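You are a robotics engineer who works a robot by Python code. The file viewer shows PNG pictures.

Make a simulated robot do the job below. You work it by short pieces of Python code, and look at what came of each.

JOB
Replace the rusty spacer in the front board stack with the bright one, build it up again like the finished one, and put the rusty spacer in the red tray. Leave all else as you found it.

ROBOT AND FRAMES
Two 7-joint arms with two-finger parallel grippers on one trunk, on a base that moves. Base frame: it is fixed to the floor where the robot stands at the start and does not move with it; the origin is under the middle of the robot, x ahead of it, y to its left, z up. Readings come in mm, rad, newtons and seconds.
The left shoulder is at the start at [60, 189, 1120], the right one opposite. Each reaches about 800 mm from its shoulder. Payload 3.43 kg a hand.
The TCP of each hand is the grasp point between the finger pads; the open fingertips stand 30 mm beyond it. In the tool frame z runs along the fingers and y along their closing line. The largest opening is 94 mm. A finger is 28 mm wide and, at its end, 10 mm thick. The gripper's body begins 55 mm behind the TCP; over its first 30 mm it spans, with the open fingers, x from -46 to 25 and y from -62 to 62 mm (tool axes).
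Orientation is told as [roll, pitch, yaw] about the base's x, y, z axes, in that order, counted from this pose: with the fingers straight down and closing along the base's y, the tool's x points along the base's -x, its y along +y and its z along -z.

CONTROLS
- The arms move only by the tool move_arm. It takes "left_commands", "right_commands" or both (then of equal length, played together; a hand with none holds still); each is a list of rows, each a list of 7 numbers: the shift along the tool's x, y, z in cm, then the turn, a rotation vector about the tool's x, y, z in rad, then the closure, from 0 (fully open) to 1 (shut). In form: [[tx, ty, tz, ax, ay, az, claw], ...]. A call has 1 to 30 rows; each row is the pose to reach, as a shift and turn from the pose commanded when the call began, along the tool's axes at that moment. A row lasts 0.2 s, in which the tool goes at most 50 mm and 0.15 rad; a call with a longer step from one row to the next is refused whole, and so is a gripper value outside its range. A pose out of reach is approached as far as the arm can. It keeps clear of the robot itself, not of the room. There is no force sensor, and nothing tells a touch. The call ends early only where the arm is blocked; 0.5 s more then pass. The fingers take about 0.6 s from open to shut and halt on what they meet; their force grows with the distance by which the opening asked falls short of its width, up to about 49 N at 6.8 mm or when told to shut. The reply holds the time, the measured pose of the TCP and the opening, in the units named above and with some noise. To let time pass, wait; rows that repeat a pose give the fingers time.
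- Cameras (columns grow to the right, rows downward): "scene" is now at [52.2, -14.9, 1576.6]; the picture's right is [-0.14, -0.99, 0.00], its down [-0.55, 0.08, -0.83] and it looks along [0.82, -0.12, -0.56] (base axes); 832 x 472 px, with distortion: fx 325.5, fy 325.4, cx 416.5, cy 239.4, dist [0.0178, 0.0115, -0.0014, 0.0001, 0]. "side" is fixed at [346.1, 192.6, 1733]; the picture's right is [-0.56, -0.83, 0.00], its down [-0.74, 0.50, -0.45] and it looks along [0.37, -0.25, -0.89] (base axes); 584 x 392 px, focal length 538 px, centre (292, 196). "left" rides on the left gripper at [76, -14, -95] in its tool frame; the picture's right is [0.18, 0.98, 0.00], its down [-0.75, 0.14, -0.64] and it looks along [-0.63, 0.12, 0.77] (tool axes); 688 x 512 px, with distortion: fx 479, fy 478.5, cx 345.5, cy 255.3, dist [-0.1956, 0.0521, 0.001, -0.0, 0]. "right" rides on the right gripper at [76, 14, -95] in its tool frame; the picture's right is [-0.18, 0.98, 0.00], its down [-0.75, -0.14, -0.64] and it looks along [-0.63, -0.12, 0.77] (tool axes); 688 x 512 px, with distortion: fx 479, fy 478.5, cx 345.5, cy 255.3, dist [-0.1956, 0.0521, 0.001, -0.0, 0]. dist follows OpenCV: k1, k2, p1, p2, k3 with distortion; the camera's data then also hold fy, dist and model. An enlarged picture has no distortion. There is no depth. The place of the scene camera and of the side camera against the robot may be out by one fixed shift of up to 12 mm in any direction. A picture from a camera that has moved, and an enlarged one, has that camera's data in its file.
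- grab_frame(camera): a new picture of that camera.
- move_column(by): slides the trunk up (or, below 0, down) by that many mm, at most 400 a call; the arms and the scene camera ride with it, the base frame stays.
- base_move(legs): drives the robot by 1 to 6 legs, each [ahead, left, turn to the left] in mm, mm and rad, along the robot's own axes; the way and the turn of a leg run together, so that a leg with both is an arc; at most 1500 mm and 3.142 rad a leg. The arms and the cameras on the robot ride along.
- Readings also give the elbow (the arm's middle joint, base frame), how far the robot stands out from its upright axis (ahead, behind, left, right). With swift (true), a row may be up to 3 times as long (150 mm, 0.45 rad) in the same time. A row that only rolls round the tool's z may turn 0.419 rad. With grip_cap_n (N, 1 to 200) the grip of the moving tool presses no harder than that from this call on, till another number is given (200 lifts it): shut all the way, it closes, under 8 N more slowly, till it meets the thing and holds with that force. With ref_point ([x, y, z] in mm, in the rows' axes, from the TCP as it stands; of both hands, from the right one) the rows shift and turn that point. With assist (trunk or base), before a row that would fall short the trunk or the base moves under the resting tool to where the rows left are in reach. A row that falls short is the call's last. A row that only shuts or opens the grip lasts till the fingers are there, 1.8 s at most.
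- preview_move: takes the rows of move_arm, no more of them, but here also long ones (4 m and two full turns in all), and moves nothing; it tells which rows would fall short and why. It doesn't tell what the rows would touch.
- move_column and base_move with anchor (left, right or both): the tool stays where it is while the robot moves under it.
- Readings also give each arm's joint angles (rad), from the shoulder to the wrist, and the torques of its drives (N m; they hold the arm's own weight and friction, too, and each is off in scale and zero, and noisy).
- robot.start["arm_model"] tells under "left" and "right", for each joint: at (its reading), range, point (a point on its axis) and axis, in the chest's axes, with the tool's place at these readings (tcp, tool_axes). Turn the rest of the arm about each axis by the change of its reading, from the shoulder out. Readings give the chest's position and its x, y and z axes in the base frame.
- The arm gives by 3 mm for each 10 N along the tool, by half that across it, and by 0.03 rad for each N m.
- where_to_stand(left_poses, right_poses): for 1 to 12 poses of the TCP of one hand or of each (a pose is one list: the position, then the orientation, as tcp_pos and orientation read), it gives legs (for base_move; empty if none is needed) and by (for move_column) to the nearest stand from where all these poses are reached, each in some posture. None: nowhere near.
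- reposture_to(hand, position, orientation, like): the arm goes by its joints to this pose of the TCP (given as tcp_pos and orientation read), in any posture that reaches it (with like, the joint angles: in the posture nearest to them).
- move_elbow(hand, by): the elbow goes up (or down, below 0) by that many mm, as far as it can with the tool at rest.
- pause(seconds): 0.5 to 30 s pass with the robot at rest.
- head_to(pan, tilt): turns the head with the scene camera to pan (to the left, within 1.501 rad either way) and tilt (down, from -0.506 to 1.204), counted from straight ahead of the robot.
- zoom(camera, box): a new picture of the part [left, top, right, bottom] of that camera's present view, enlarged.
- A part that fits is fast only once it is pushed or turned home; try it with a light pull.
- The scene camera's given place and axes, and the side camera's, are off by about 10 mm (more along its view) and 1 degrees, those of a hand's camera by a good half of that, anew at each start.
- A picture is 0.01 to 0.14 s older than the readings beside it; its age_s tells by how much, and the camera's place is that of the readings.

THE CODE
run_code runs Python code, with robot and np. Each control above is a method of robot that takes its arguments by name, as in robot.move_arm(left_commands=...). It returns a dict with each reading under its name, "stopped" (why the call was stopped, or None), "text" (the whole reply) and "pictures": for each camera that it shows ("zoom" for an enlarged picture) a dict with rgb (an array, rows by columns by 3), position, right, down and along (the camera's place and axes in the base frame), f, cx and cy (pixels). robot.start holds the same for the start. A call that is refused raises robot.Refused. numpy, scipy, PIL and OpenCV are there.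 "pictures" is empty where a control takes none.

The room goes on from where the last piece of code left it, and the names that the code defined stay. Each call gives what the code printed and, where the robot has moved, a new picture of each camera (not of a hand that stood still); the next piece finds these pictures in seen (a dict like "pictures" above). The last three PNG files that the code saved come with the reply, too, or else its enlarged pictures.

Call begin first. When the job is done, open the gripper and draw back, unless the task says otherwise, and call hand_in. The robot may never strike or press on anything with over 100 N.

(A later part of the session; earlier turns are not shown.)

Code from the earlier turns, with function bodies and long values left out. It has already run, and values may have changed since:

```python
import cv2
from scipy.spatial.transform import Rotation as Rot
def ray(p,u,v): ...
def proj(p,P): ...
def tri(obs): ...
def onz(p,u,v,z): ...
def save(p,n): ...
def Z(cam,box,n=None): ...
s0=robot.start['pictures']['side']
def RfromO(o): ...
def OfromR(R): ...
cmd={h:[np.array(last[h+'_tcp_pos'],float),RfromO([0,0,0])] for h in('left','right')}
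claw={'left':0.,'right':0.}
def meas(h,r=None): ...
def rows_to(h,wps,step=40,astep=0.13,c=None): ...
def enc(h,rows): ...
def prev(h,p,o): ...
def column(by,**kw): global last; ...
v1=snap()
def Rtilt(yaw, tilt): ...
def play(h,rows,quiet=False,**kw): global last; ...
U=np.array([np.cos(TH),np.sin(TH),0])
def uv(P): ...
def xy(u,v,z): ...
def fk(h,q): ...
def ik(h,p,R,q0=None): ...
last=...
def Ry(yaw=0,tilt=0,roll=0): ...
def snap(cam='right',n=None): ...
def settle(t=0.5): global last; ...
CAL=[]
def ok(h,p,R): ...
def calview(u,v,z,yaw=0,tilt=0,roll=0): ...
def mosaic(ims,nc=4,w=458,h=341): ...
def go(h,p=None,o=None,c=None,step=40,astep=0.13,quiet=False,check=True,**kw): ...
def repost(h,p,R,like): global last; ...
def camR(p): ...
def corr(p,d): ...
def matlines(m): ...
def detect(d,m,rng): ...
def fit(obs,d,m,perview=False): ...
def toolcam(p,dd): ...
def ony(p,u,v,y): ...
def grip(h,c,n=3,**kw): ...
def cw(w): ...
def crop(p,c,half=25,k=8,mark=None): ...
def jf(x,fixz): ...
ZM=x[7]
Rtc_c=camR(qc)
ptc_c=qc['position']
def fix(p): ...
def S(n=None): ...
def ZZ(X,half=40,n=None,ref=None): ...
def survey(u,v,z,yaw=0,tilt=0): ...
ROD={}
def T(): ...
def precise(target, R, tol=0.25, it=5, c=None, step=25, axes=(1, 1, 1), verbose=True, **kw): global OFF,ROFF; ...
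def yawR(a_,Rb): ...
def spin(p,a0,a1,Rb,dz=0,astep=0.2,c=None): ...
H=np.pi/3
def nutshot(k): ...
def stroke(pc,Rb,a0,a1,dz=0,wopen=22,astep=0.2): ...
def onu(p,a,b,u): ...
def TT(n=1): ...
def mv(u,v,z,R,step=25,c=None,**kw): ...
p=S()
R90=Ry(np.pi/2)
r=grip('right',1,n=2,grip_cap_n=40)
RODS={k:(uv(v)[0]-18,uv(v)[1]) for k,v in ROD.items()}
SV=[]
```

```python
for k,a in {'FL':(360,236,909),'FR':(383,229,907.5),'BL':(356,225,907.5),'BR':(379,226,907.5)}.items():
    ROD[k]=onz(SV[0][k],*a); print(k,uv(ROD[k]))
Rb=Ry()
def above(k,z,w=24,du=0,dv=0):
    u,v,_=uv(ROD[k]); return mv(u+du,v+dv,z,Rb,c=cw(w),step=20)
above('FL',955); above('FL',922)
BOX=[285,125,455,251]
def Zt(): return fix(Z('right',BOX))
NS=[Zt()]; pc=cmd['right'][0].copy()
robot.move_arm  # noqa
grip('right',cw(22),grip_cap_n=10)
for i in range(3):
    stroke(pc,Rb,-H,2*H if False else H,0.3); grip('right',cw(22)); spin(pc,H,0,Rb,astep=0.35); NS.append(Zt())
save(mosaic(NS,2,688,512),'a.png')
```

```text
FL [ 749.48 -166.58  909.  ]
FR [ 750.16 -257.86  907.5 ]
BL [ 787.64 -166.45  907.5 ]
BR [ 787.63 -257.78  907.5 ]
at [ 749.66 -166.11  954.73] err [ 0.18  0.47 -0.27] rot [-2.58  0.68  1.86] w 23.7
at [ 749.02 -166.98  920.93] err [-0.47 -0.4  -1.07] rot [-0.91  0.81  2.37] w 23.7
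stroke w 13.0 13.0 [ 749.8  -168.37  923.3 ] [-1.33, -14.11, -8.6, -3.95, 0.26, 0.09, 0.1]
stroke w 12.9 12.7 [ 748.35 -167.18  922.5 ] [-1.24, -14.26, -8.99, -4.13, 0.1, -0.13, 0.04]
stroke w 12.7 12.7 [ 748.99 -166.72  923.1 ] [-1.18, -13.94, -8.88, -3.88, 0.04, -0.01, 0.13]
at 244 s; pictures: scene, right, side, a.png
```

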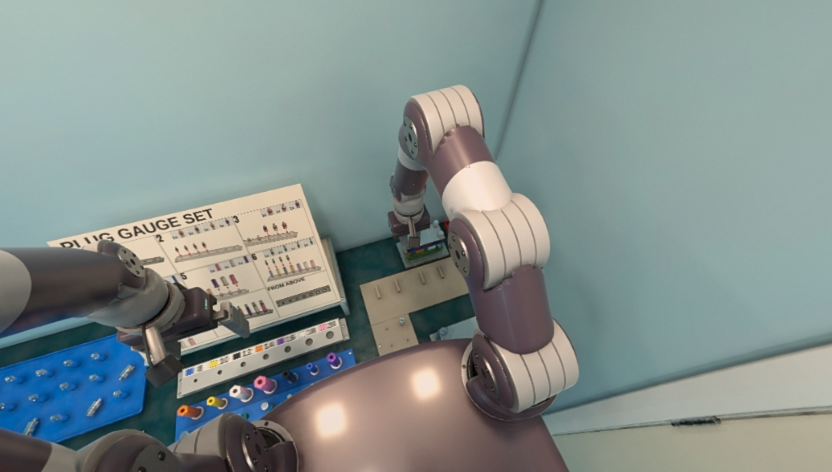

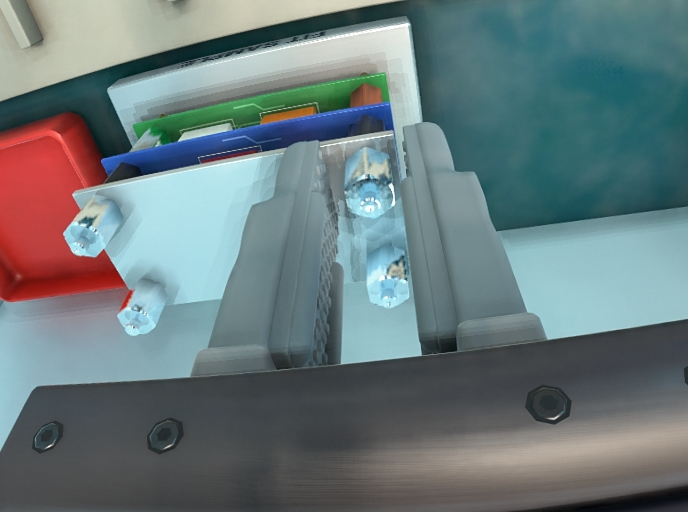

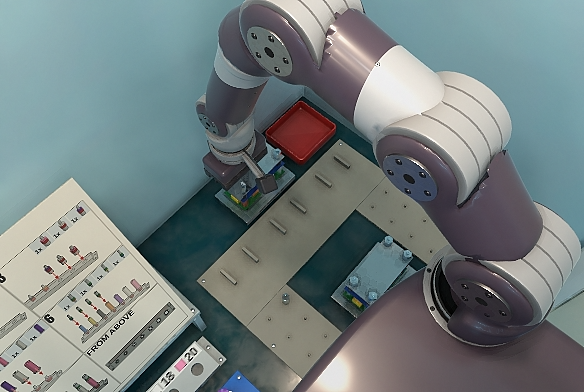

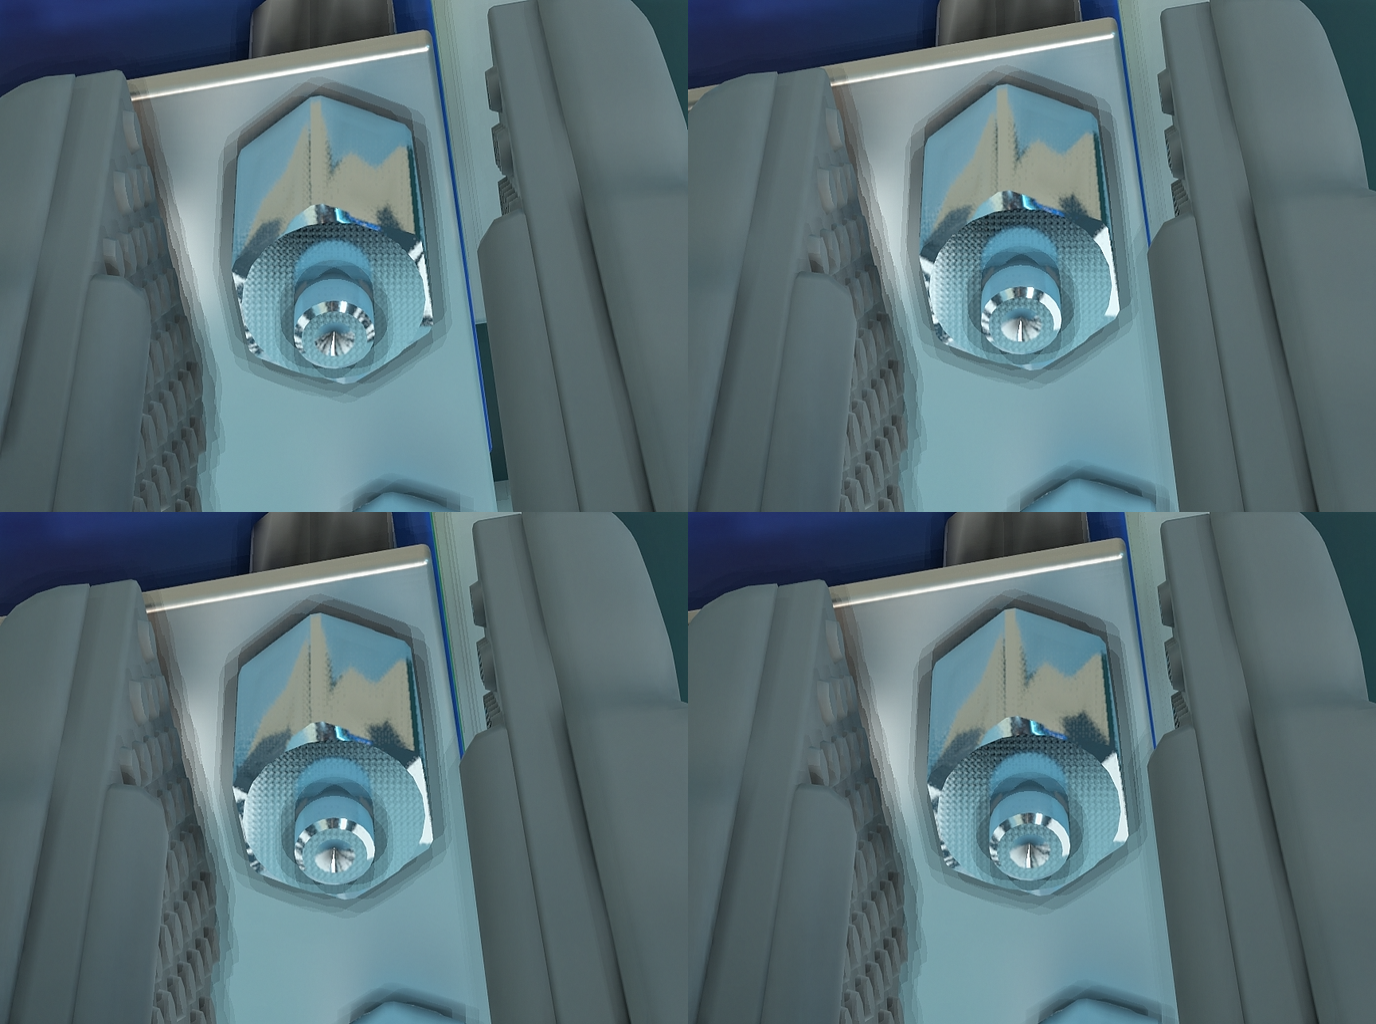

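```python
def gray(p): return cv2.cvtColor(p['rgb'],cv2.COLOR_RGB2GRAY).astype(np.float32)
def shift(p0,p1,box,rng=25):
    x0,y0,x1,y1=box; t=gray(p0)[y0:y1,x0:x1]; X0,Y0=max(0,x0-rng),max(0,y0-rng); s=gray(p1)[Y0:y1+rng,X0:x1+rng]
    m=cv2.matchTemplate(s,t,cv2.TM_CCOEFF_NORMED); _,v,_,(a,b)=cv2.minMaxLoc(m); return a+X0-x0,b+Y0-y0,round(v,2)
def pulltest(dz=3):
    p0=cmd['right'][0].copy(); a=Zt()
    go('right',p0+[0,0,dz],quiet=True); b=Zt(); print('pull',uv(a['T'][0])[2],uv(b['T'][0])[2],last['right_joint torques'][1])
    return a,b
grip('right',1,n=1)
a,b=pulltest(); save(mosaic([a,b],2,688,512),'a.png')
```

```text
pull 921.8706352959922 921.8860771918485 -16.24
at 246 s; pictures: scene, right, side, a.png
```

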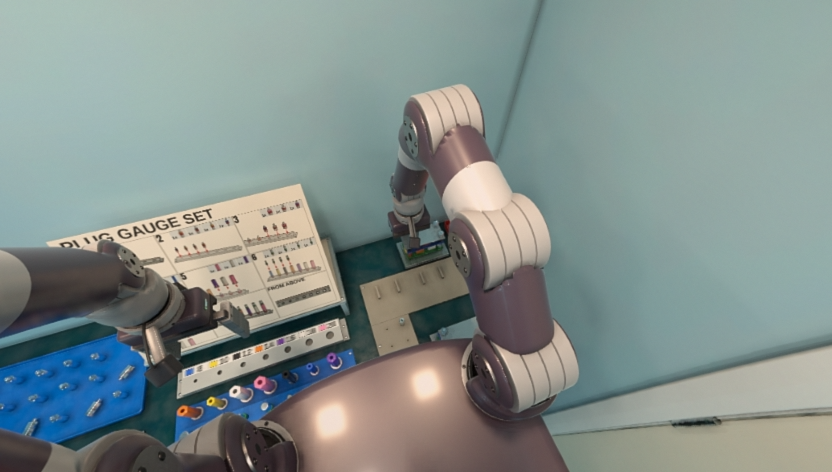

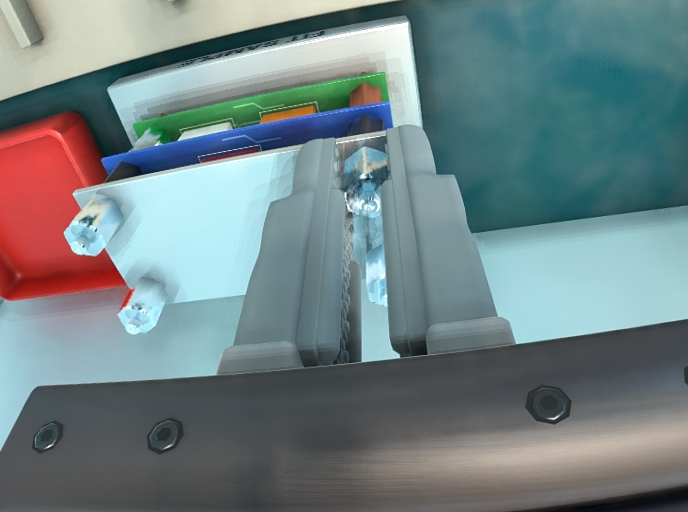

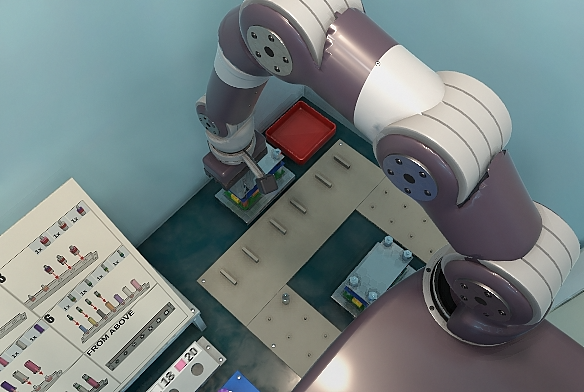

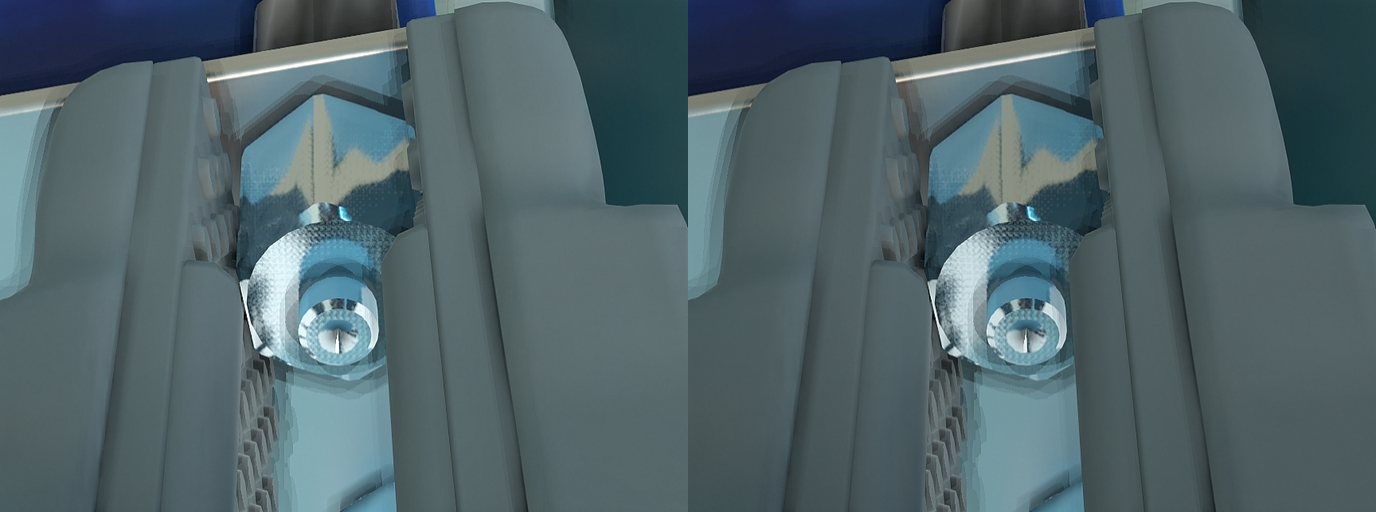

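```python
go('right',pc,Rb,quiet=True)
Q=np.pi/2
def flow(p0,p1):
    g0=cv2.cvtColor(p0['rgb'],cv2.COLOR_RGB2GRAY); g1=cv2.cvtColor(p1['rgb'],cv2.COLOR_RGB2GRAY)
    mk=np.zeros_like(g0); mk[10:330,10:678]=255; cv2.fillPoly(mk,[np.array([(180,380),(280,125),(450,110),(550,350)])],0)
    pts=cv2.goodFeaturesToTrack(g0,80,0.02,8,mask=mk); p2,st,_=cv2.calcOpticalFlowPyrLK(g0,g1,pts,None,winSize=(21,21),maxLevel=3)
    dd=(p2-pts)[st[:,0]==1,0]; return np.median(dd,0)
def curyaw(Rb): return Rot.from_matrix(cmd['right'][1]@Rb.T).as_rotvec()[2]
def unscrew(pc,nmax,first=None,test_from=0,cap=10,wopen=22,lift=3.0):
    # ends holding the part at yaw +Q if free; returns (free,turns,pc)
    turns=0
    for i in range(nmax):
        a0=first if (i==0 and first is not None) else -Q
        if not(i==0 and claw['right']==1):
            if abs(curyaw(Rb)-a0)>1e-3: spin(pc,curyaw(Rb),a0,Rb,astep=0.4)
            w0=grip('right',1,n=1,grip_cap_n=cap)['right_gripper_width']
        else: w0=last['right_gripper_width']
        dz=(Q-a0)/(2*np.pi)
        r=spin(pc,a0,Q,Rb,dz=dz,astep=0.25); pc=pc+[0,0,dz]; turns+=dz; w1=r['right_gripper_width']; msg=f'{i} turns {turns:.2f} w {w0} {w1} pos {uv(meas("right")[0])} tq {r["right_joint torques"][1]}'
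        if turns>=test_from:
            f0=S(); go('right',pc+[0,0,lift],quiet=True); f1=S(); fl=flow(f0,f1); msg+=f' flow {fl} tq {last["right_joint torques"][1]}'
            if np.linalg.norm(fl)>1.6: print(msg,'ROSE'); return True,turns,pc
            go('right',pc,quiet=True)
        print(msg); grip('right',cw(wopen),n=2)
    return False,turns,pc
pc=pc+[0,0,1.0]
free,tn,pc=unscrew(pc,5,first=0)
a=Zt(); save(a,'a.png')
```

```text
0 turns 0.25 w 12.5 12.5 pos [ 749.3  -167.11  922.5 ] tq -13.32 flow [ 0.12 -0.48] tq -16.9
1 turns 0.75 w 12.6 12.6 pos [ 749.24 -165.75  924.  ] tq -14.24 flow [-0.21  0.18] tq -16.51
2 turns 1.25 w 12.8 12.8 pos [ 749.16 -166.87  923.5 ] tq -13.61 flow [-0.58  1.14] tq -17.4
3 turns 1.75 w 12.5 12.5 pos [ 750.26 -167.77  925.6 ] tq -13.44 flow [-0.72 -2.64] tq -14.09 ROSE
at 273 s; pictures: scene, right, side, a.png
```

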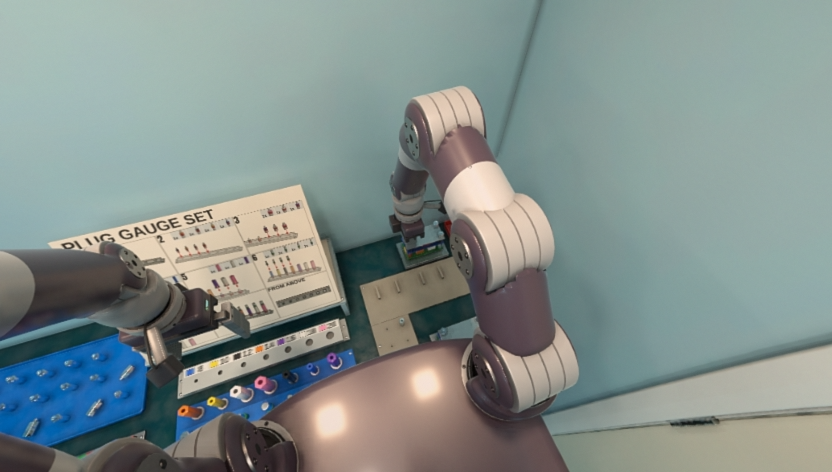

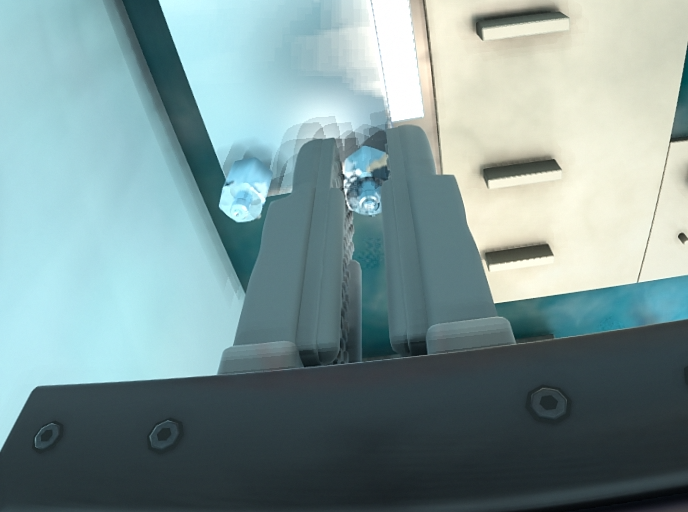

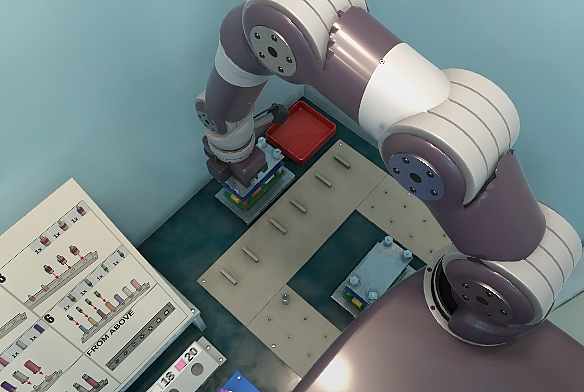

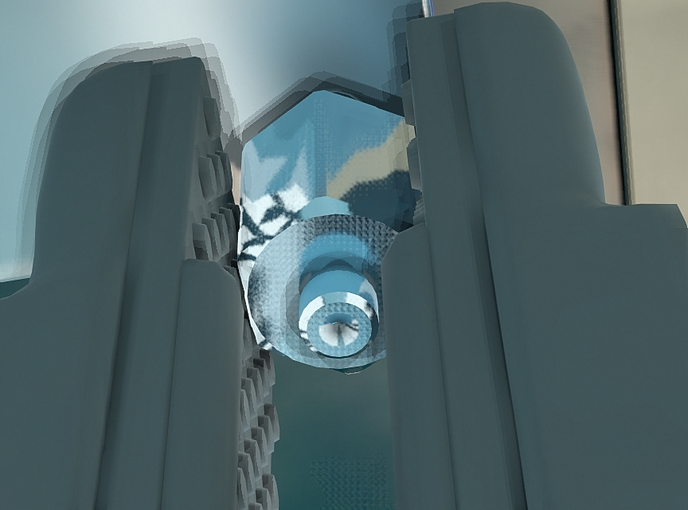

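```python
go('right',pc+[0,0,8],quiet=True,step=3); print(last['right_joint torques'])
go('right',pc+[0,0,35],quiet=True,step=10); print(last['right_joint torques'])
spin(cmd['right'][0],Q,0,Rb,astep=0.3)
go('right',cmd['right'][0]-25*U,quiet=True); settle()
held_FL=Zt(); a=ZZ(ROD['FL']*[1,1,0]+[0,0,888],43,'a.png')
```

```text
[-0.48, -13.6, -8.9, -3.86, 0.16, 0.08, 0.04]
[-0.57, -13.79, -8.82, -3.96, 0.1, -0.05, 0.07]
at 278 s; pictures: scene, right, side, a.png
```

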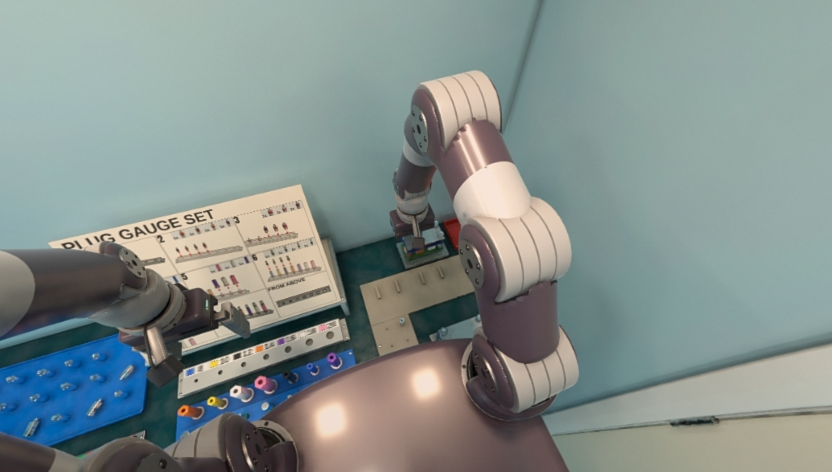

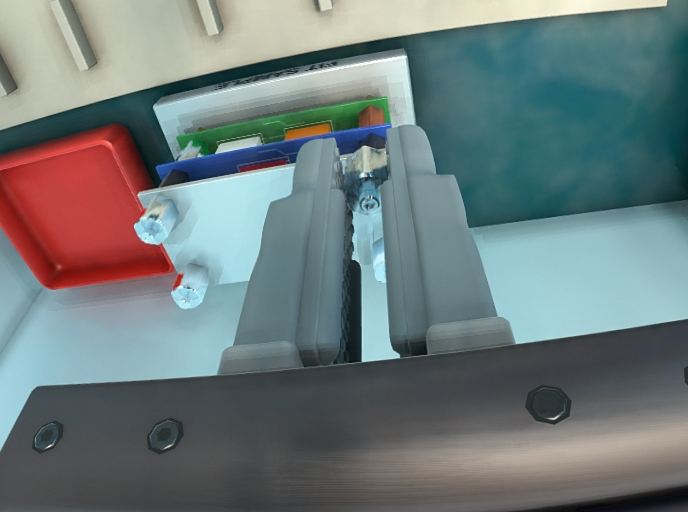

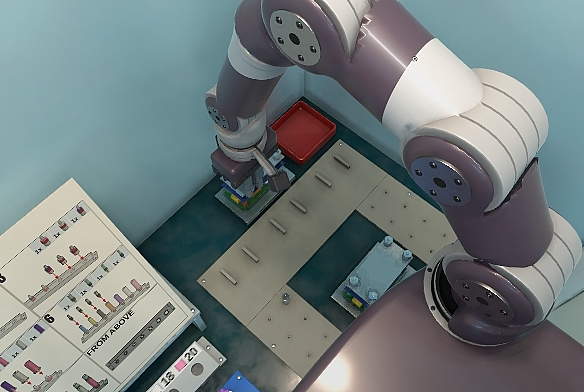

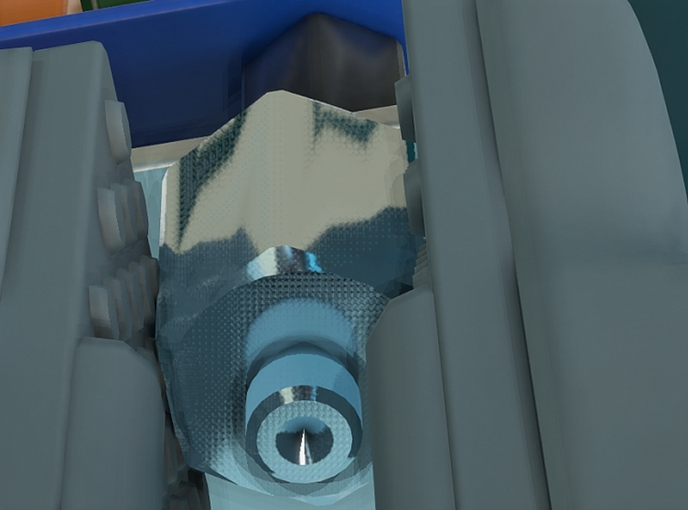

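```python
go('right',cmd['right'][0]+30*U+[0,0,5],quiet=True); settle()
a=ZZ(ROD['FL']*[1,1,0]+[0,0,888],43,'a.png')
P=meas('right')[0]
sc=snap('scene'); c=proj(sc,P+[0,0,-35])[0]; g=Z('scene',[c[0]-45,c[1]-30,c[0]+45,c[1]+30],'b.png')
c=proj(s0,P+[0,0,-35])[0]; g=Z('side',[c[0]-45,c[1]-35,c[0]+45,c[1]+35],'c.png')
```

```text
at 279 s; pictures: scene, right, side, a.png, b.png, c.png
```

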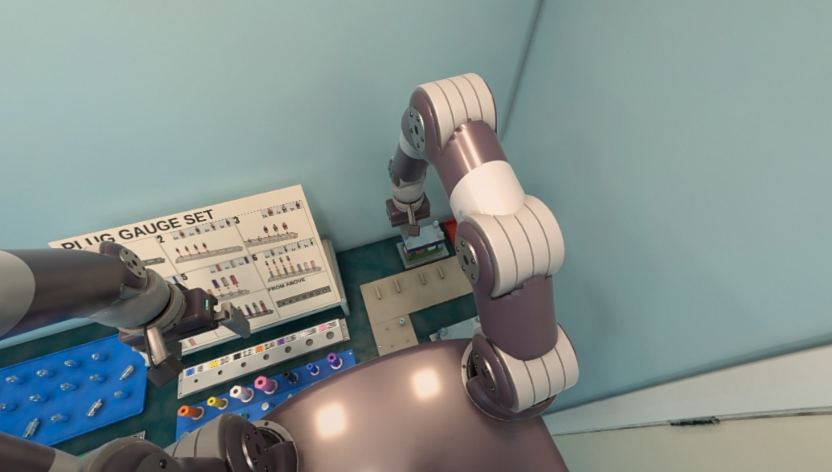

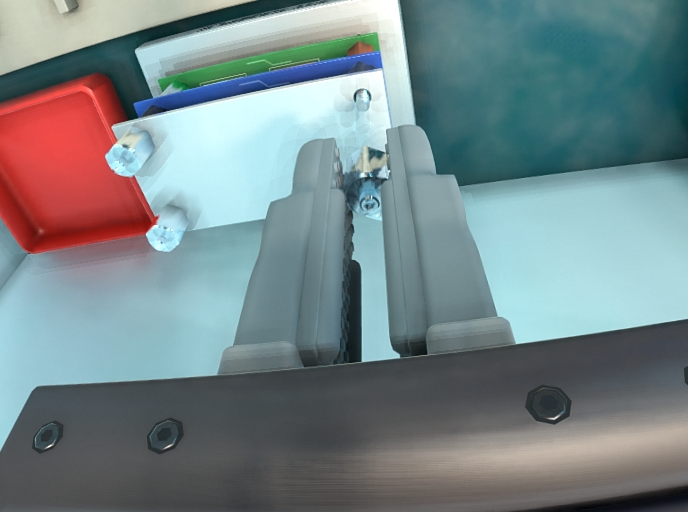

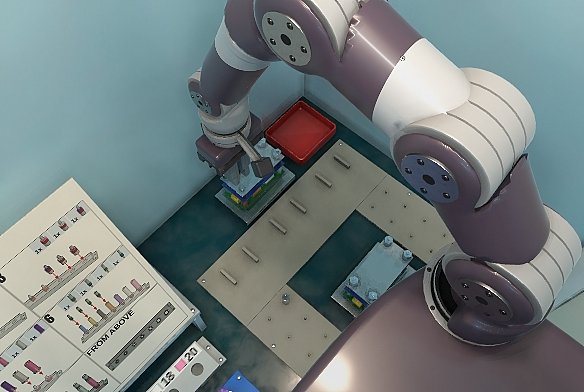

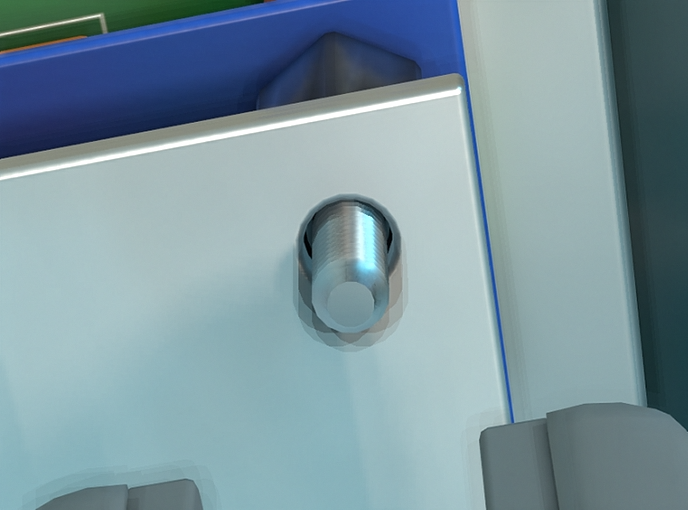

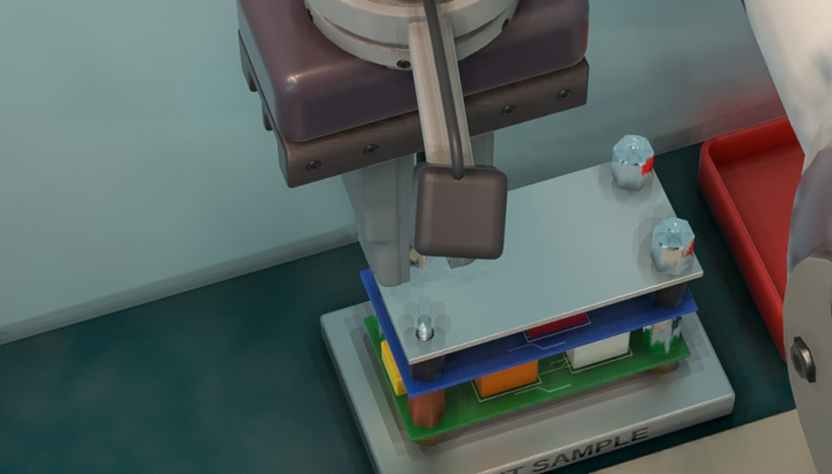

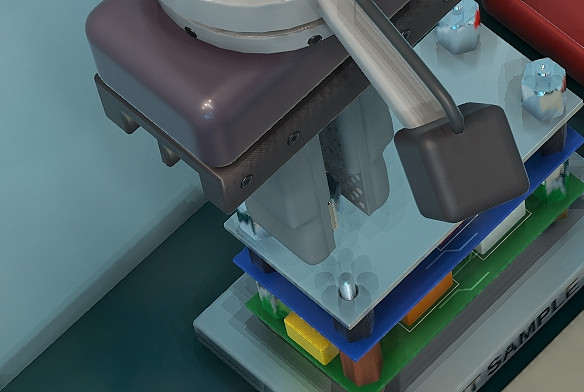

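```python
o,dd=ray(a,351,304); o=uv(o);dd=uv(dd); u0,v0,_=uv(ROD['FL']); t=(u0-o[0])/dd[0]; print('tip',o+t*dd)
o,dd=ray(a,350,243); o=uv(o);dd=uv(dd); t=(u0-o[0])/dd[0]; print('hole',o+t*dd)
p=fix(CAL[15]); k=688/458
for n,a_ in [('spare',(1625-1374,499-341)),('p1',(1589-1374,516-341)),('p2',(1606-1374,543-341)),('p3',(1641-1374,540-341)),('p4',(1621-1374,566-341)),('p5',(1654-1374,562-341))]:
    print(n,uv(onz(p,a_[0]*k,a_[1]*k,808)))
p=fix(v1)
for a_ in [(129,81),(181,66),(153,134),(202,123),(222,174),(239,219)]: print('R',uv(onz(p,*a_,810)))
go('right',xy(690,-120,960),Rb,quiet=True)
mv(560,-62,930,Rb); print(last['right_joint angles'])
```

```text
tip [ 749.48 -166.05  895.17]
hole [ 749.48 -166.03  884.87]
spare [581.42 -88.84 808.  ]
p1 [575.96 -45.29 808.  ]
p2 [531.73 -44.94 808.  ]
p3 [520.  -83.2 808. ]
p4 [487.79 -45.12 808.  ]
p5 [478.18 -84.57 808.  ]
R [ 438.91 -369.78  810.  ]
R [ 438.36 -327.41  810.  ]
R [ 482.73 -369.09  810.  ]
R [ 483.03 -327.83  810.  ]
R [ 527.67 -327.7   810.  ]
R [ 571.77 -328.46  810.  ]
at [560.14 -61.91 930.63] err [0.14 0.09 0.63] rot [2.48 0.89 6.05] w 12.5
[-0.532, 0.433, 0.62, 2.136, -0.04, -0.051, 0.574]
at 282 s; pictures: scene, right, side
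```

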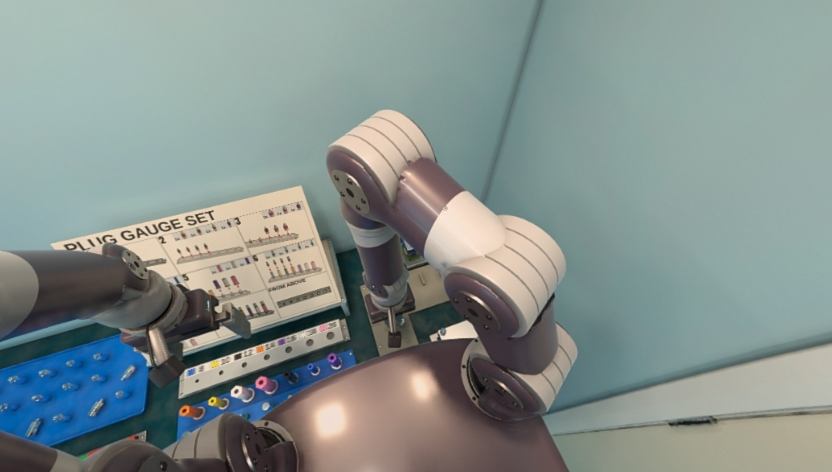

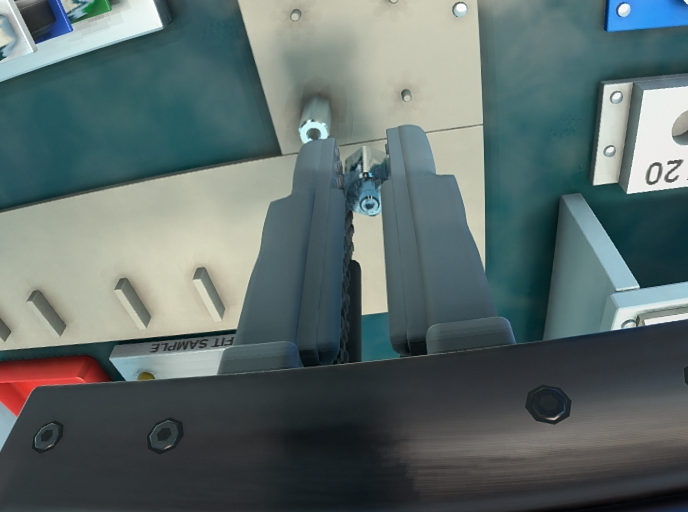

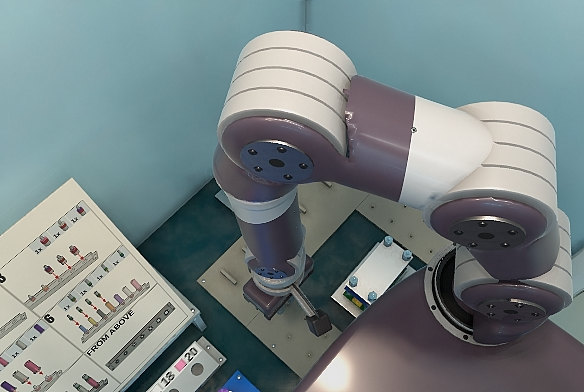

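```python
sp=ZZ(xy(575,-86,825),43,'b.png')
mv(572,-45,885,Rb); print(last['right_joint angles'])
def toolpic(p):
    q=dict(p); q['position']=ptc_c; q['right'],q['down'],q['along']=Rtc_c.T; return q
BOX2=[285,70,455,196]
h=Zt(); g=fix(Z('right',BOX2)); save(mosaic([h,g],2,688,512),'a.png')
```

```text
at [571.43 -43.9  885.15] err [-0.57  1.1   0.15] rot [2.21 3.09 5.2 ] w 12.5
[-0.565, 0.602, 0.644, 1.981, -0.023, -0.087, 0.59]
at 282 s; pictures: scene, right, side, b.png, a.png
```

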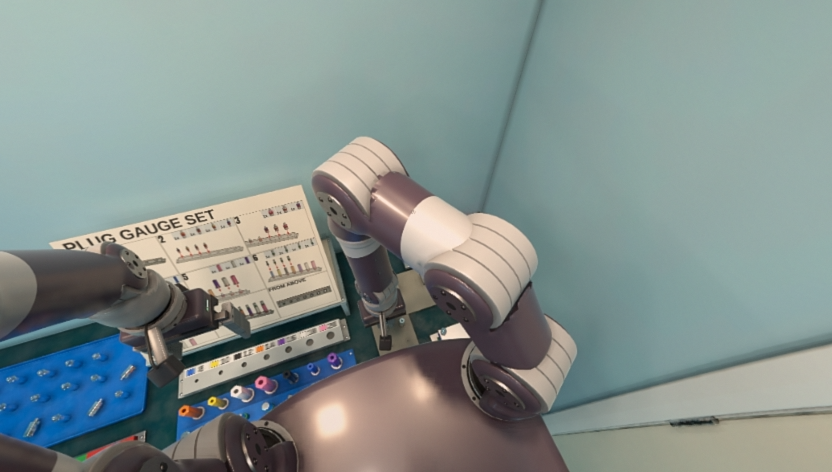

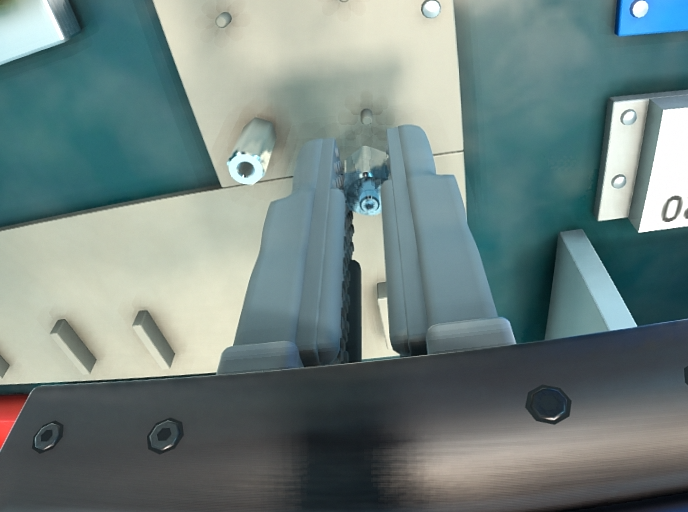

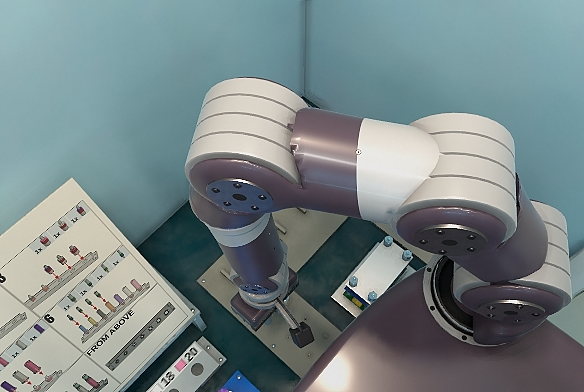

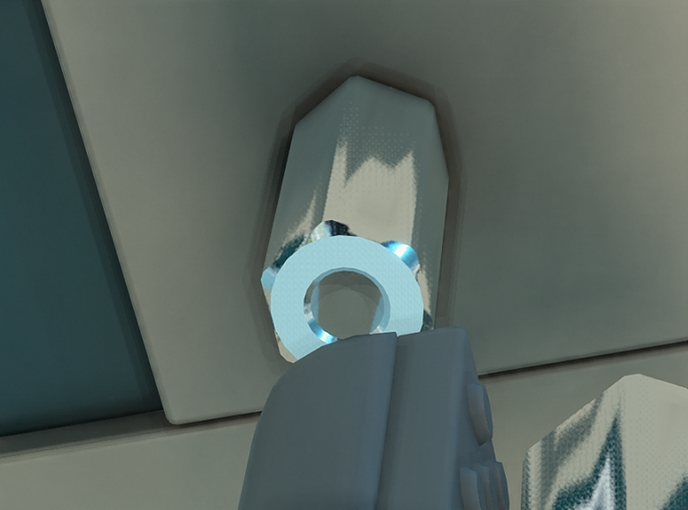

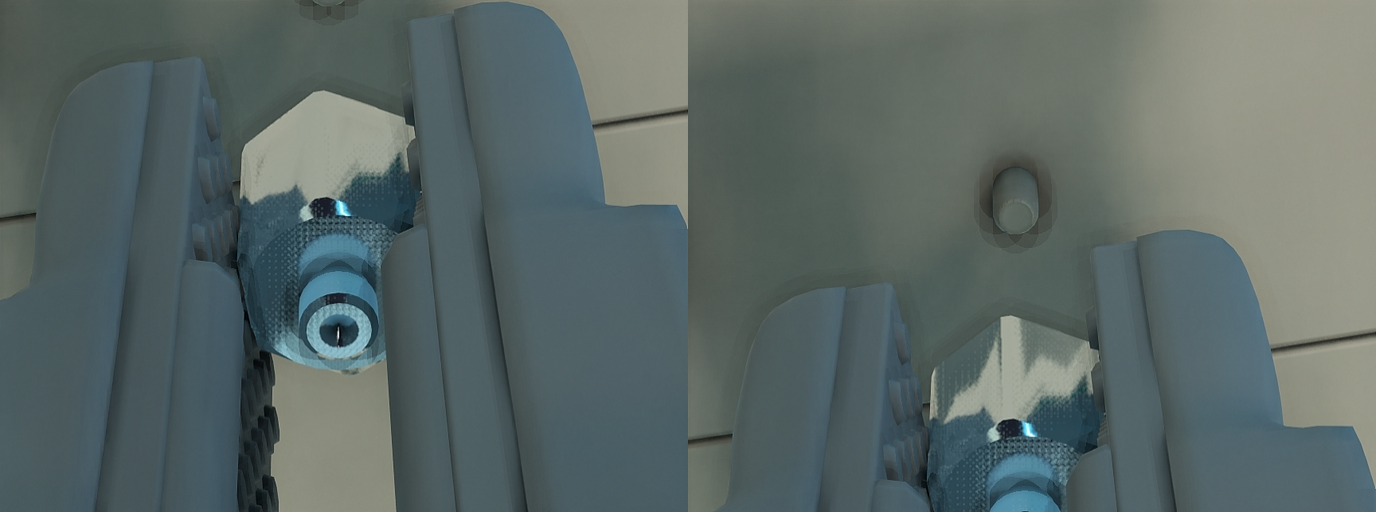

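```python
ht=toolpic(h)
print('stub',onz(ht,339,333,13.0),'bottom vertex',onz(ht,321,91,35.5),'top vertex',onz(ht,323,198,18.5))
pin=onz(g,329,215,ZM+7); print('pin top',uv(pin),'pin base front',uv(onz(g,327,168,ZM)))
print('T',uv(g['T'][0]),uv(h['T'][0]),uv(meas('right')[0]),uv(cmd['right'][0]))
print('spare top',uv(onz(sp,347,298,ZM+30)),'vertex bottom',uv(onz(sp,356,76,ZM)),'vertex top',uv(onz(sp,330,222,ZM+29.3)))
```

```text
stub [ 0.26  0.24 13.  ] bottom vertex [ 6.58  0.3  35.5 ] top vertex [ 7.36  0.4  18.5 ]
pin top [573.76 -43.93 810.84] pin base front [572.   -43.74 803.84]
T [571.59 -44.19 884.79] [571.59 -44.19 884.79] [571.27 -43.62 885.5 ] [572. -45. 885.]
spare top [574.08 -85.17 833.84] vertex bottom [568.31 -85.27 803.84] vertex top [568.29 -85.18 833.14]
at 282 s; pictures: none, as the robot has not moved
```

```python
PIN_T=(g,(329,215)); STUB_T=(h,(339,333))
def match(tpl,p,guess,half=(32,32,32,32),rng=70):
    tp,(a,b)=tpl; l,t,r_,bt=half; G0=cv2.GaussianBlur(gray(tp),(0,0),1.2); G1=cv2.GaussianBlur(gray(p),(0,0),1.2)
    Tm=G0[b-t:b+bt,a-l:a+r_]; gx,gy=int(guess[0]),int(guess[1]); X0,Y0=max(0,gx-l-rng),max(0,gy-t-rng)
    m=cv2.matchTemplate(G1[Y0:gy+bt+rng,X0:gx+r_+rng],Tm,cv2.TM_CCOEFF_NORMED); _,v,_,(x_,y_)=cv2.minMaxLoc(m)
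    return np.array([X0+x_+l,Y0+y_+t],float),round(v,2)
def mark(p,pts,col=(255,0,0)):
    im=(p['rgb'] if isinstance(p,dict) else p).copy()
    for c in np.atleast_2d(pts): cv2.drawMarker(im,(int(round(c[0])),int(round(c[1]))),col,cv2.MARKER_CROSS,14,1)
    return im
def rel(du=0,dv=0,dz=0,step=10,**kw):
    return go('right',cmd['right'][0]+xy(du,dv,dz),step=step,quiet=True,check=False,**kw)
def toz(z,step=10): rel(dz=z-cmd['right'][0][2],step=step)
def align_pin(X,off,ztop=None,n=3,tol=0.45):
    # off: part axis in tool xy
    ztop=ZM+7 if ztop is None else ztop
    for i in range(n):
        settle(); g=fix(Z('right',BOX2)); c,v=match(PIN_T,g,proj(g,X)[0],(36,56,36,30)); Xp=onz(g,*c,ztop)
        P,Rr=g['T']; e=uv(Xp-(P+Rr@np.array([off[0],off[1],34])))[:2]; print(' pin',uv(Xp),'score',v,'err',e)
        if v<0.6: save(mark(g,c),'a.png'); raise RuntimeError('pin not found')
        if np.linalg.norm(e)<tol: break
        rel(e[0],e[1])
    return Xp,mark(g,c)
Xp,im=align_pin(pin,(0.2,0.3))
toz(849,step=12); settle(); print(uv(TT()[0])); toz(839.5,step=2); settle(); print(uv(TT()[0]),last['right_joint torques'])
h2=Zt(); print(match(STUB_T,h2,(339,333)))
save(mosaic([im,h2],2,688,512),'a.png')
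```

```text
pin [573.26 -43.95 810.84] score 0.99 err [2.92 0.14]
 pin [573.83 -43.19 810.84] score 0.99 err [-0.73  0.2 ]
 pin [575.22 -44.67 810.84] score 0.99 err [0.16 0.29]
[572.84 -46.19 847.46]
[573.51 -44.35 840.83] [-0.42, -10.21, -5.7, -1.6, 0.14, -0.08, 0.07]
(array([340., 333.]), 0.69)
at 288 s; pictures: scene, right, side, a.png
```

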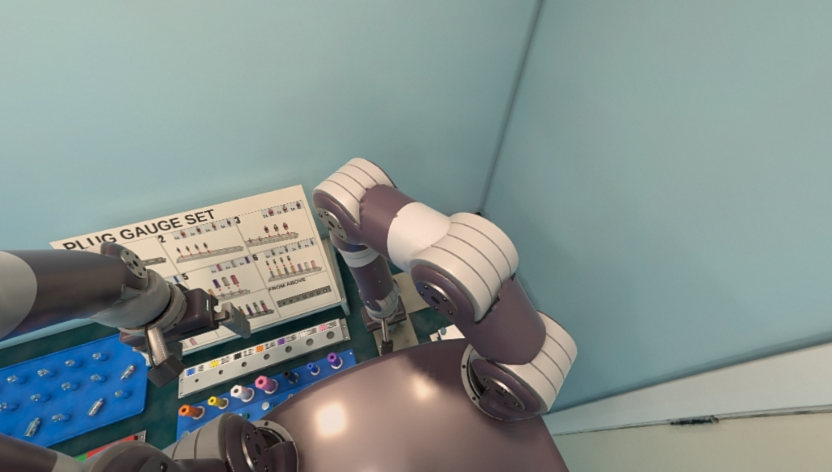

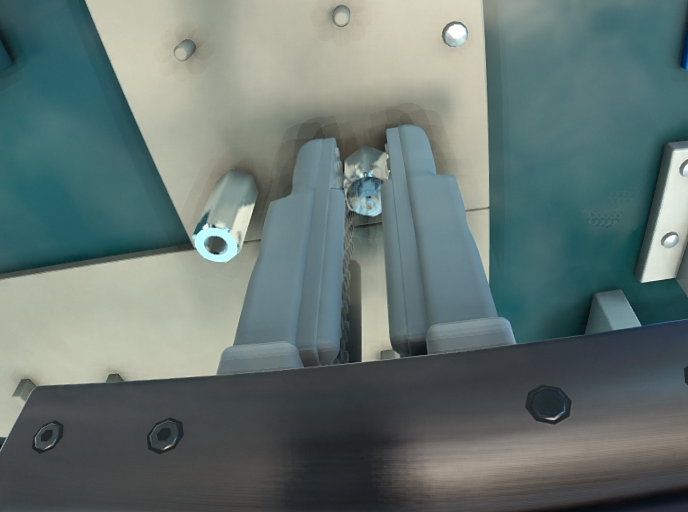

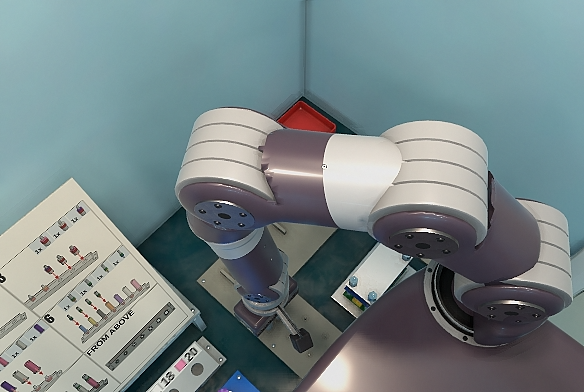

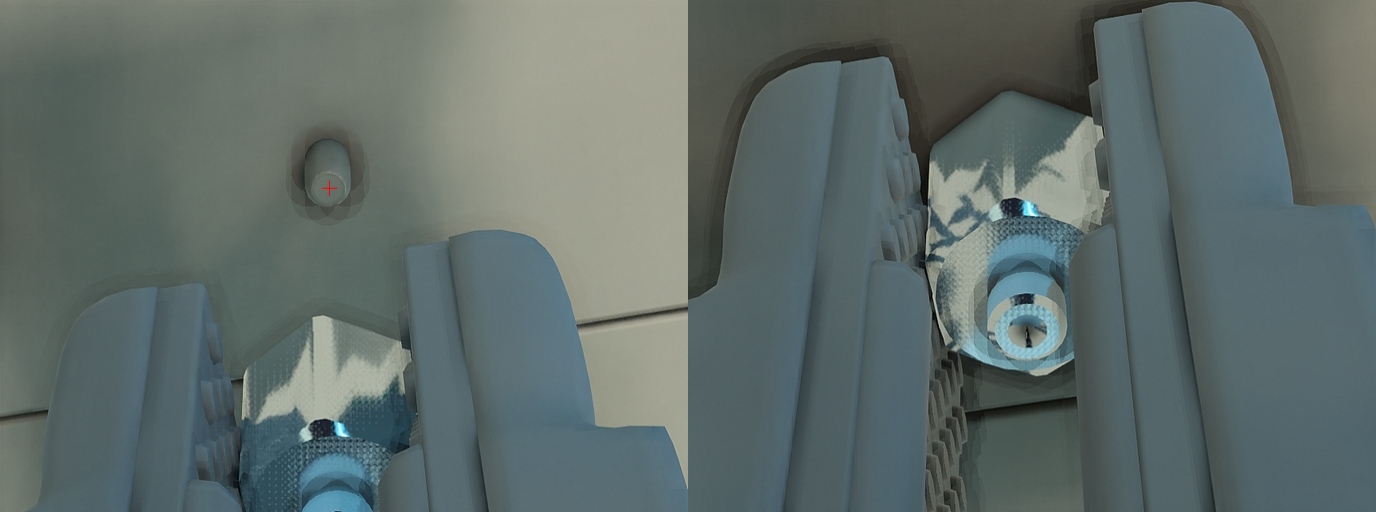

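```python
PARK={}
toz(838.8); grip('right',cw(22)); k1=Zt(); PARK['nFL']=cmd['right'][0].copy()
toz(885,step=15); k2=S()
go('right',xy(600,-70,950),Rb,quiet=True); go('right',xy(700,-200,960),Rb,quiet=True); print(last['right_joint angles'])
above('FR',955); above('FR',921); k3=Zt()
save(mosaic([k1,k2,k3],3,516,384),'a.png')
```

```text
[0.045, 0.534, 0.438, 1.848, 0.016, 0.323, -0.049]
at [ 750.73 -257.7   955.14] err [0.58 0.16 0.14] rot [ 3.08  4.48 -2.18] w 23.7
at [ 750.12 -258.36  920.61] err [-0.03 -0.5  -0.39] rot [ 3.71  4.04 -2.44] w 23.7
at 296 s; pictures: scene, right, side, a.png
```

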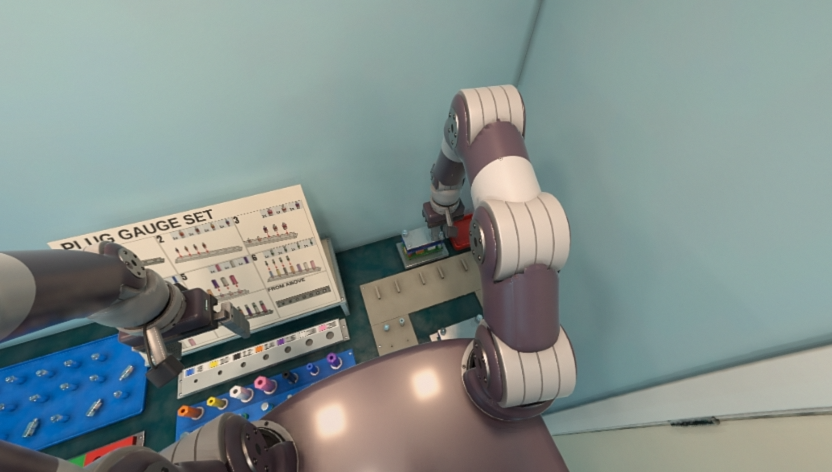

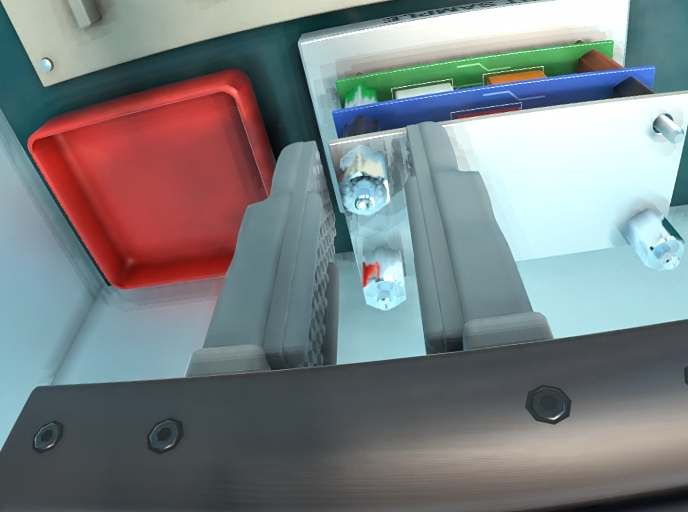

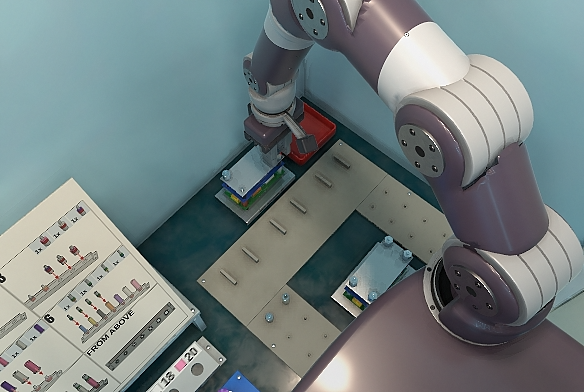

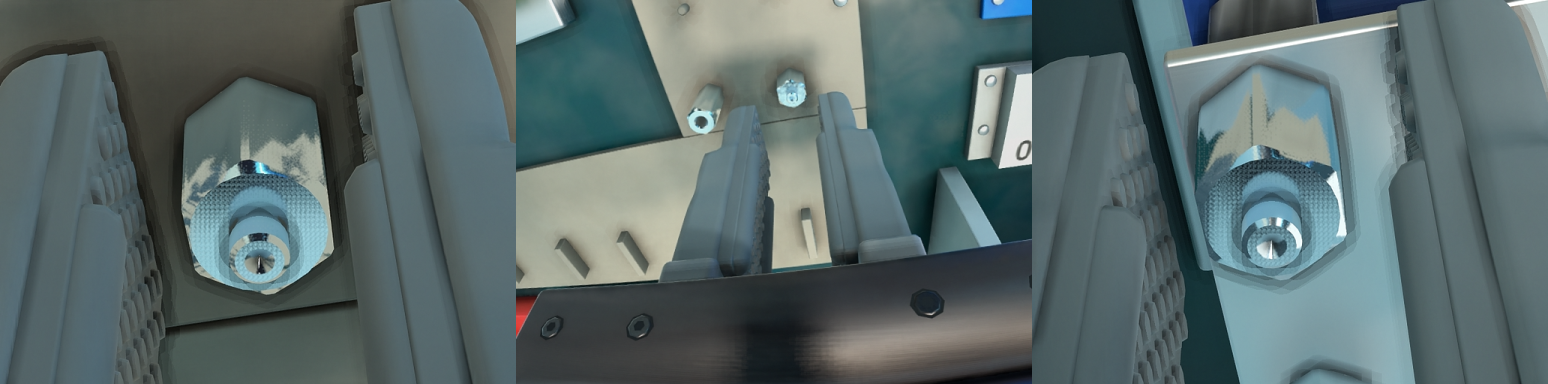

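```python
STUB_O=(k3,(320,329))
def center_on(tpl,ztop,guess=(337,333),half=(42,42,42,42),n=3,tol=0.35,minscore=0.45):
    for i in range(n):
        settle(); g=Zt(); c,v=match(tpl,g,guess,half,rng=55); X=onz(g,*c,ztop); P,Rr=g['T']; zt=(P[2]-ztop); e=uv(X-(P+Rr@np.array([0,0,zt])))[:2]; print(' top',uv(X),'px',c,'score',v,'err',e)
        if v<minscore: save(mark(g,c),'a.png'); raise RuntimeError('not found')
        if np.linalg.norm(e)<tol or i==n-1: break
        rel(e[0],e[1])
    return X,mark(g,c)
X,im=center_on(STUB_O,907)
pc=cmd['right'][0].copy()
free,tn,pc=unscrew(pc,11,first=0,test_from=3.2)
save(mosaic([im,Zt()],2,516,384),'a.png')
```

```text
top [ 750.34 -260.28  907.  ] px [319. 328.] score 0.99 err [-0.06 -1.12]
 top [ 750.95 -257.97  907.  ] px [331. 330.] score 0.98 err [ 0.39 -0.38]
 top [ 749.81 -259.56  907.  ] px [346. 320.] score 0.98 err [-0.8   0.81]
0 turns 0.25 w 12.9 12.7 pos [ 749.8  -258.21  922.4 ] tq -13.86
1 turns 0.75 w 12.7 13.1 pos [ 749.35 -259.54  922.5 ] tq -14.98
2 turns 1.25 w 12.7 12.7 pos [ 749.36 -259.13  920.3 ] tq -14.55
3 turns 1.75 w 12.4 12.9 pos [ 750.93 -259.02  922.2 ] tq -14.54
4 turns 2.25 w 13.0 12.8 pos [ 750.98 -258.83  922.6 ] tq -14.54
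5 turns 2.75 w 12.5 12.7 pos [ 750.64 -259.36  922.6 ] tq -13.29
6 turns 3.25 w 12.5 12.9 pos [ 749.9  -257.41  923.6 ] tq -14.62 flow [0.05 0.04] tq -16.8
7 turns 3.75 w 12.6 12.6 pos [ 749.68 -257.87  925.5 ] tq -13.88 flow [-0.36  0.08] tq -17.6
8 turns 4.25 w 12.6 12.6 pos [ 749.72 -258.91  926.1 ] tq -13.92 flow [ 0.4  -3.46] tq -13.42 ROSE
at 363 s; pictures: scene, right, side, a.png
```

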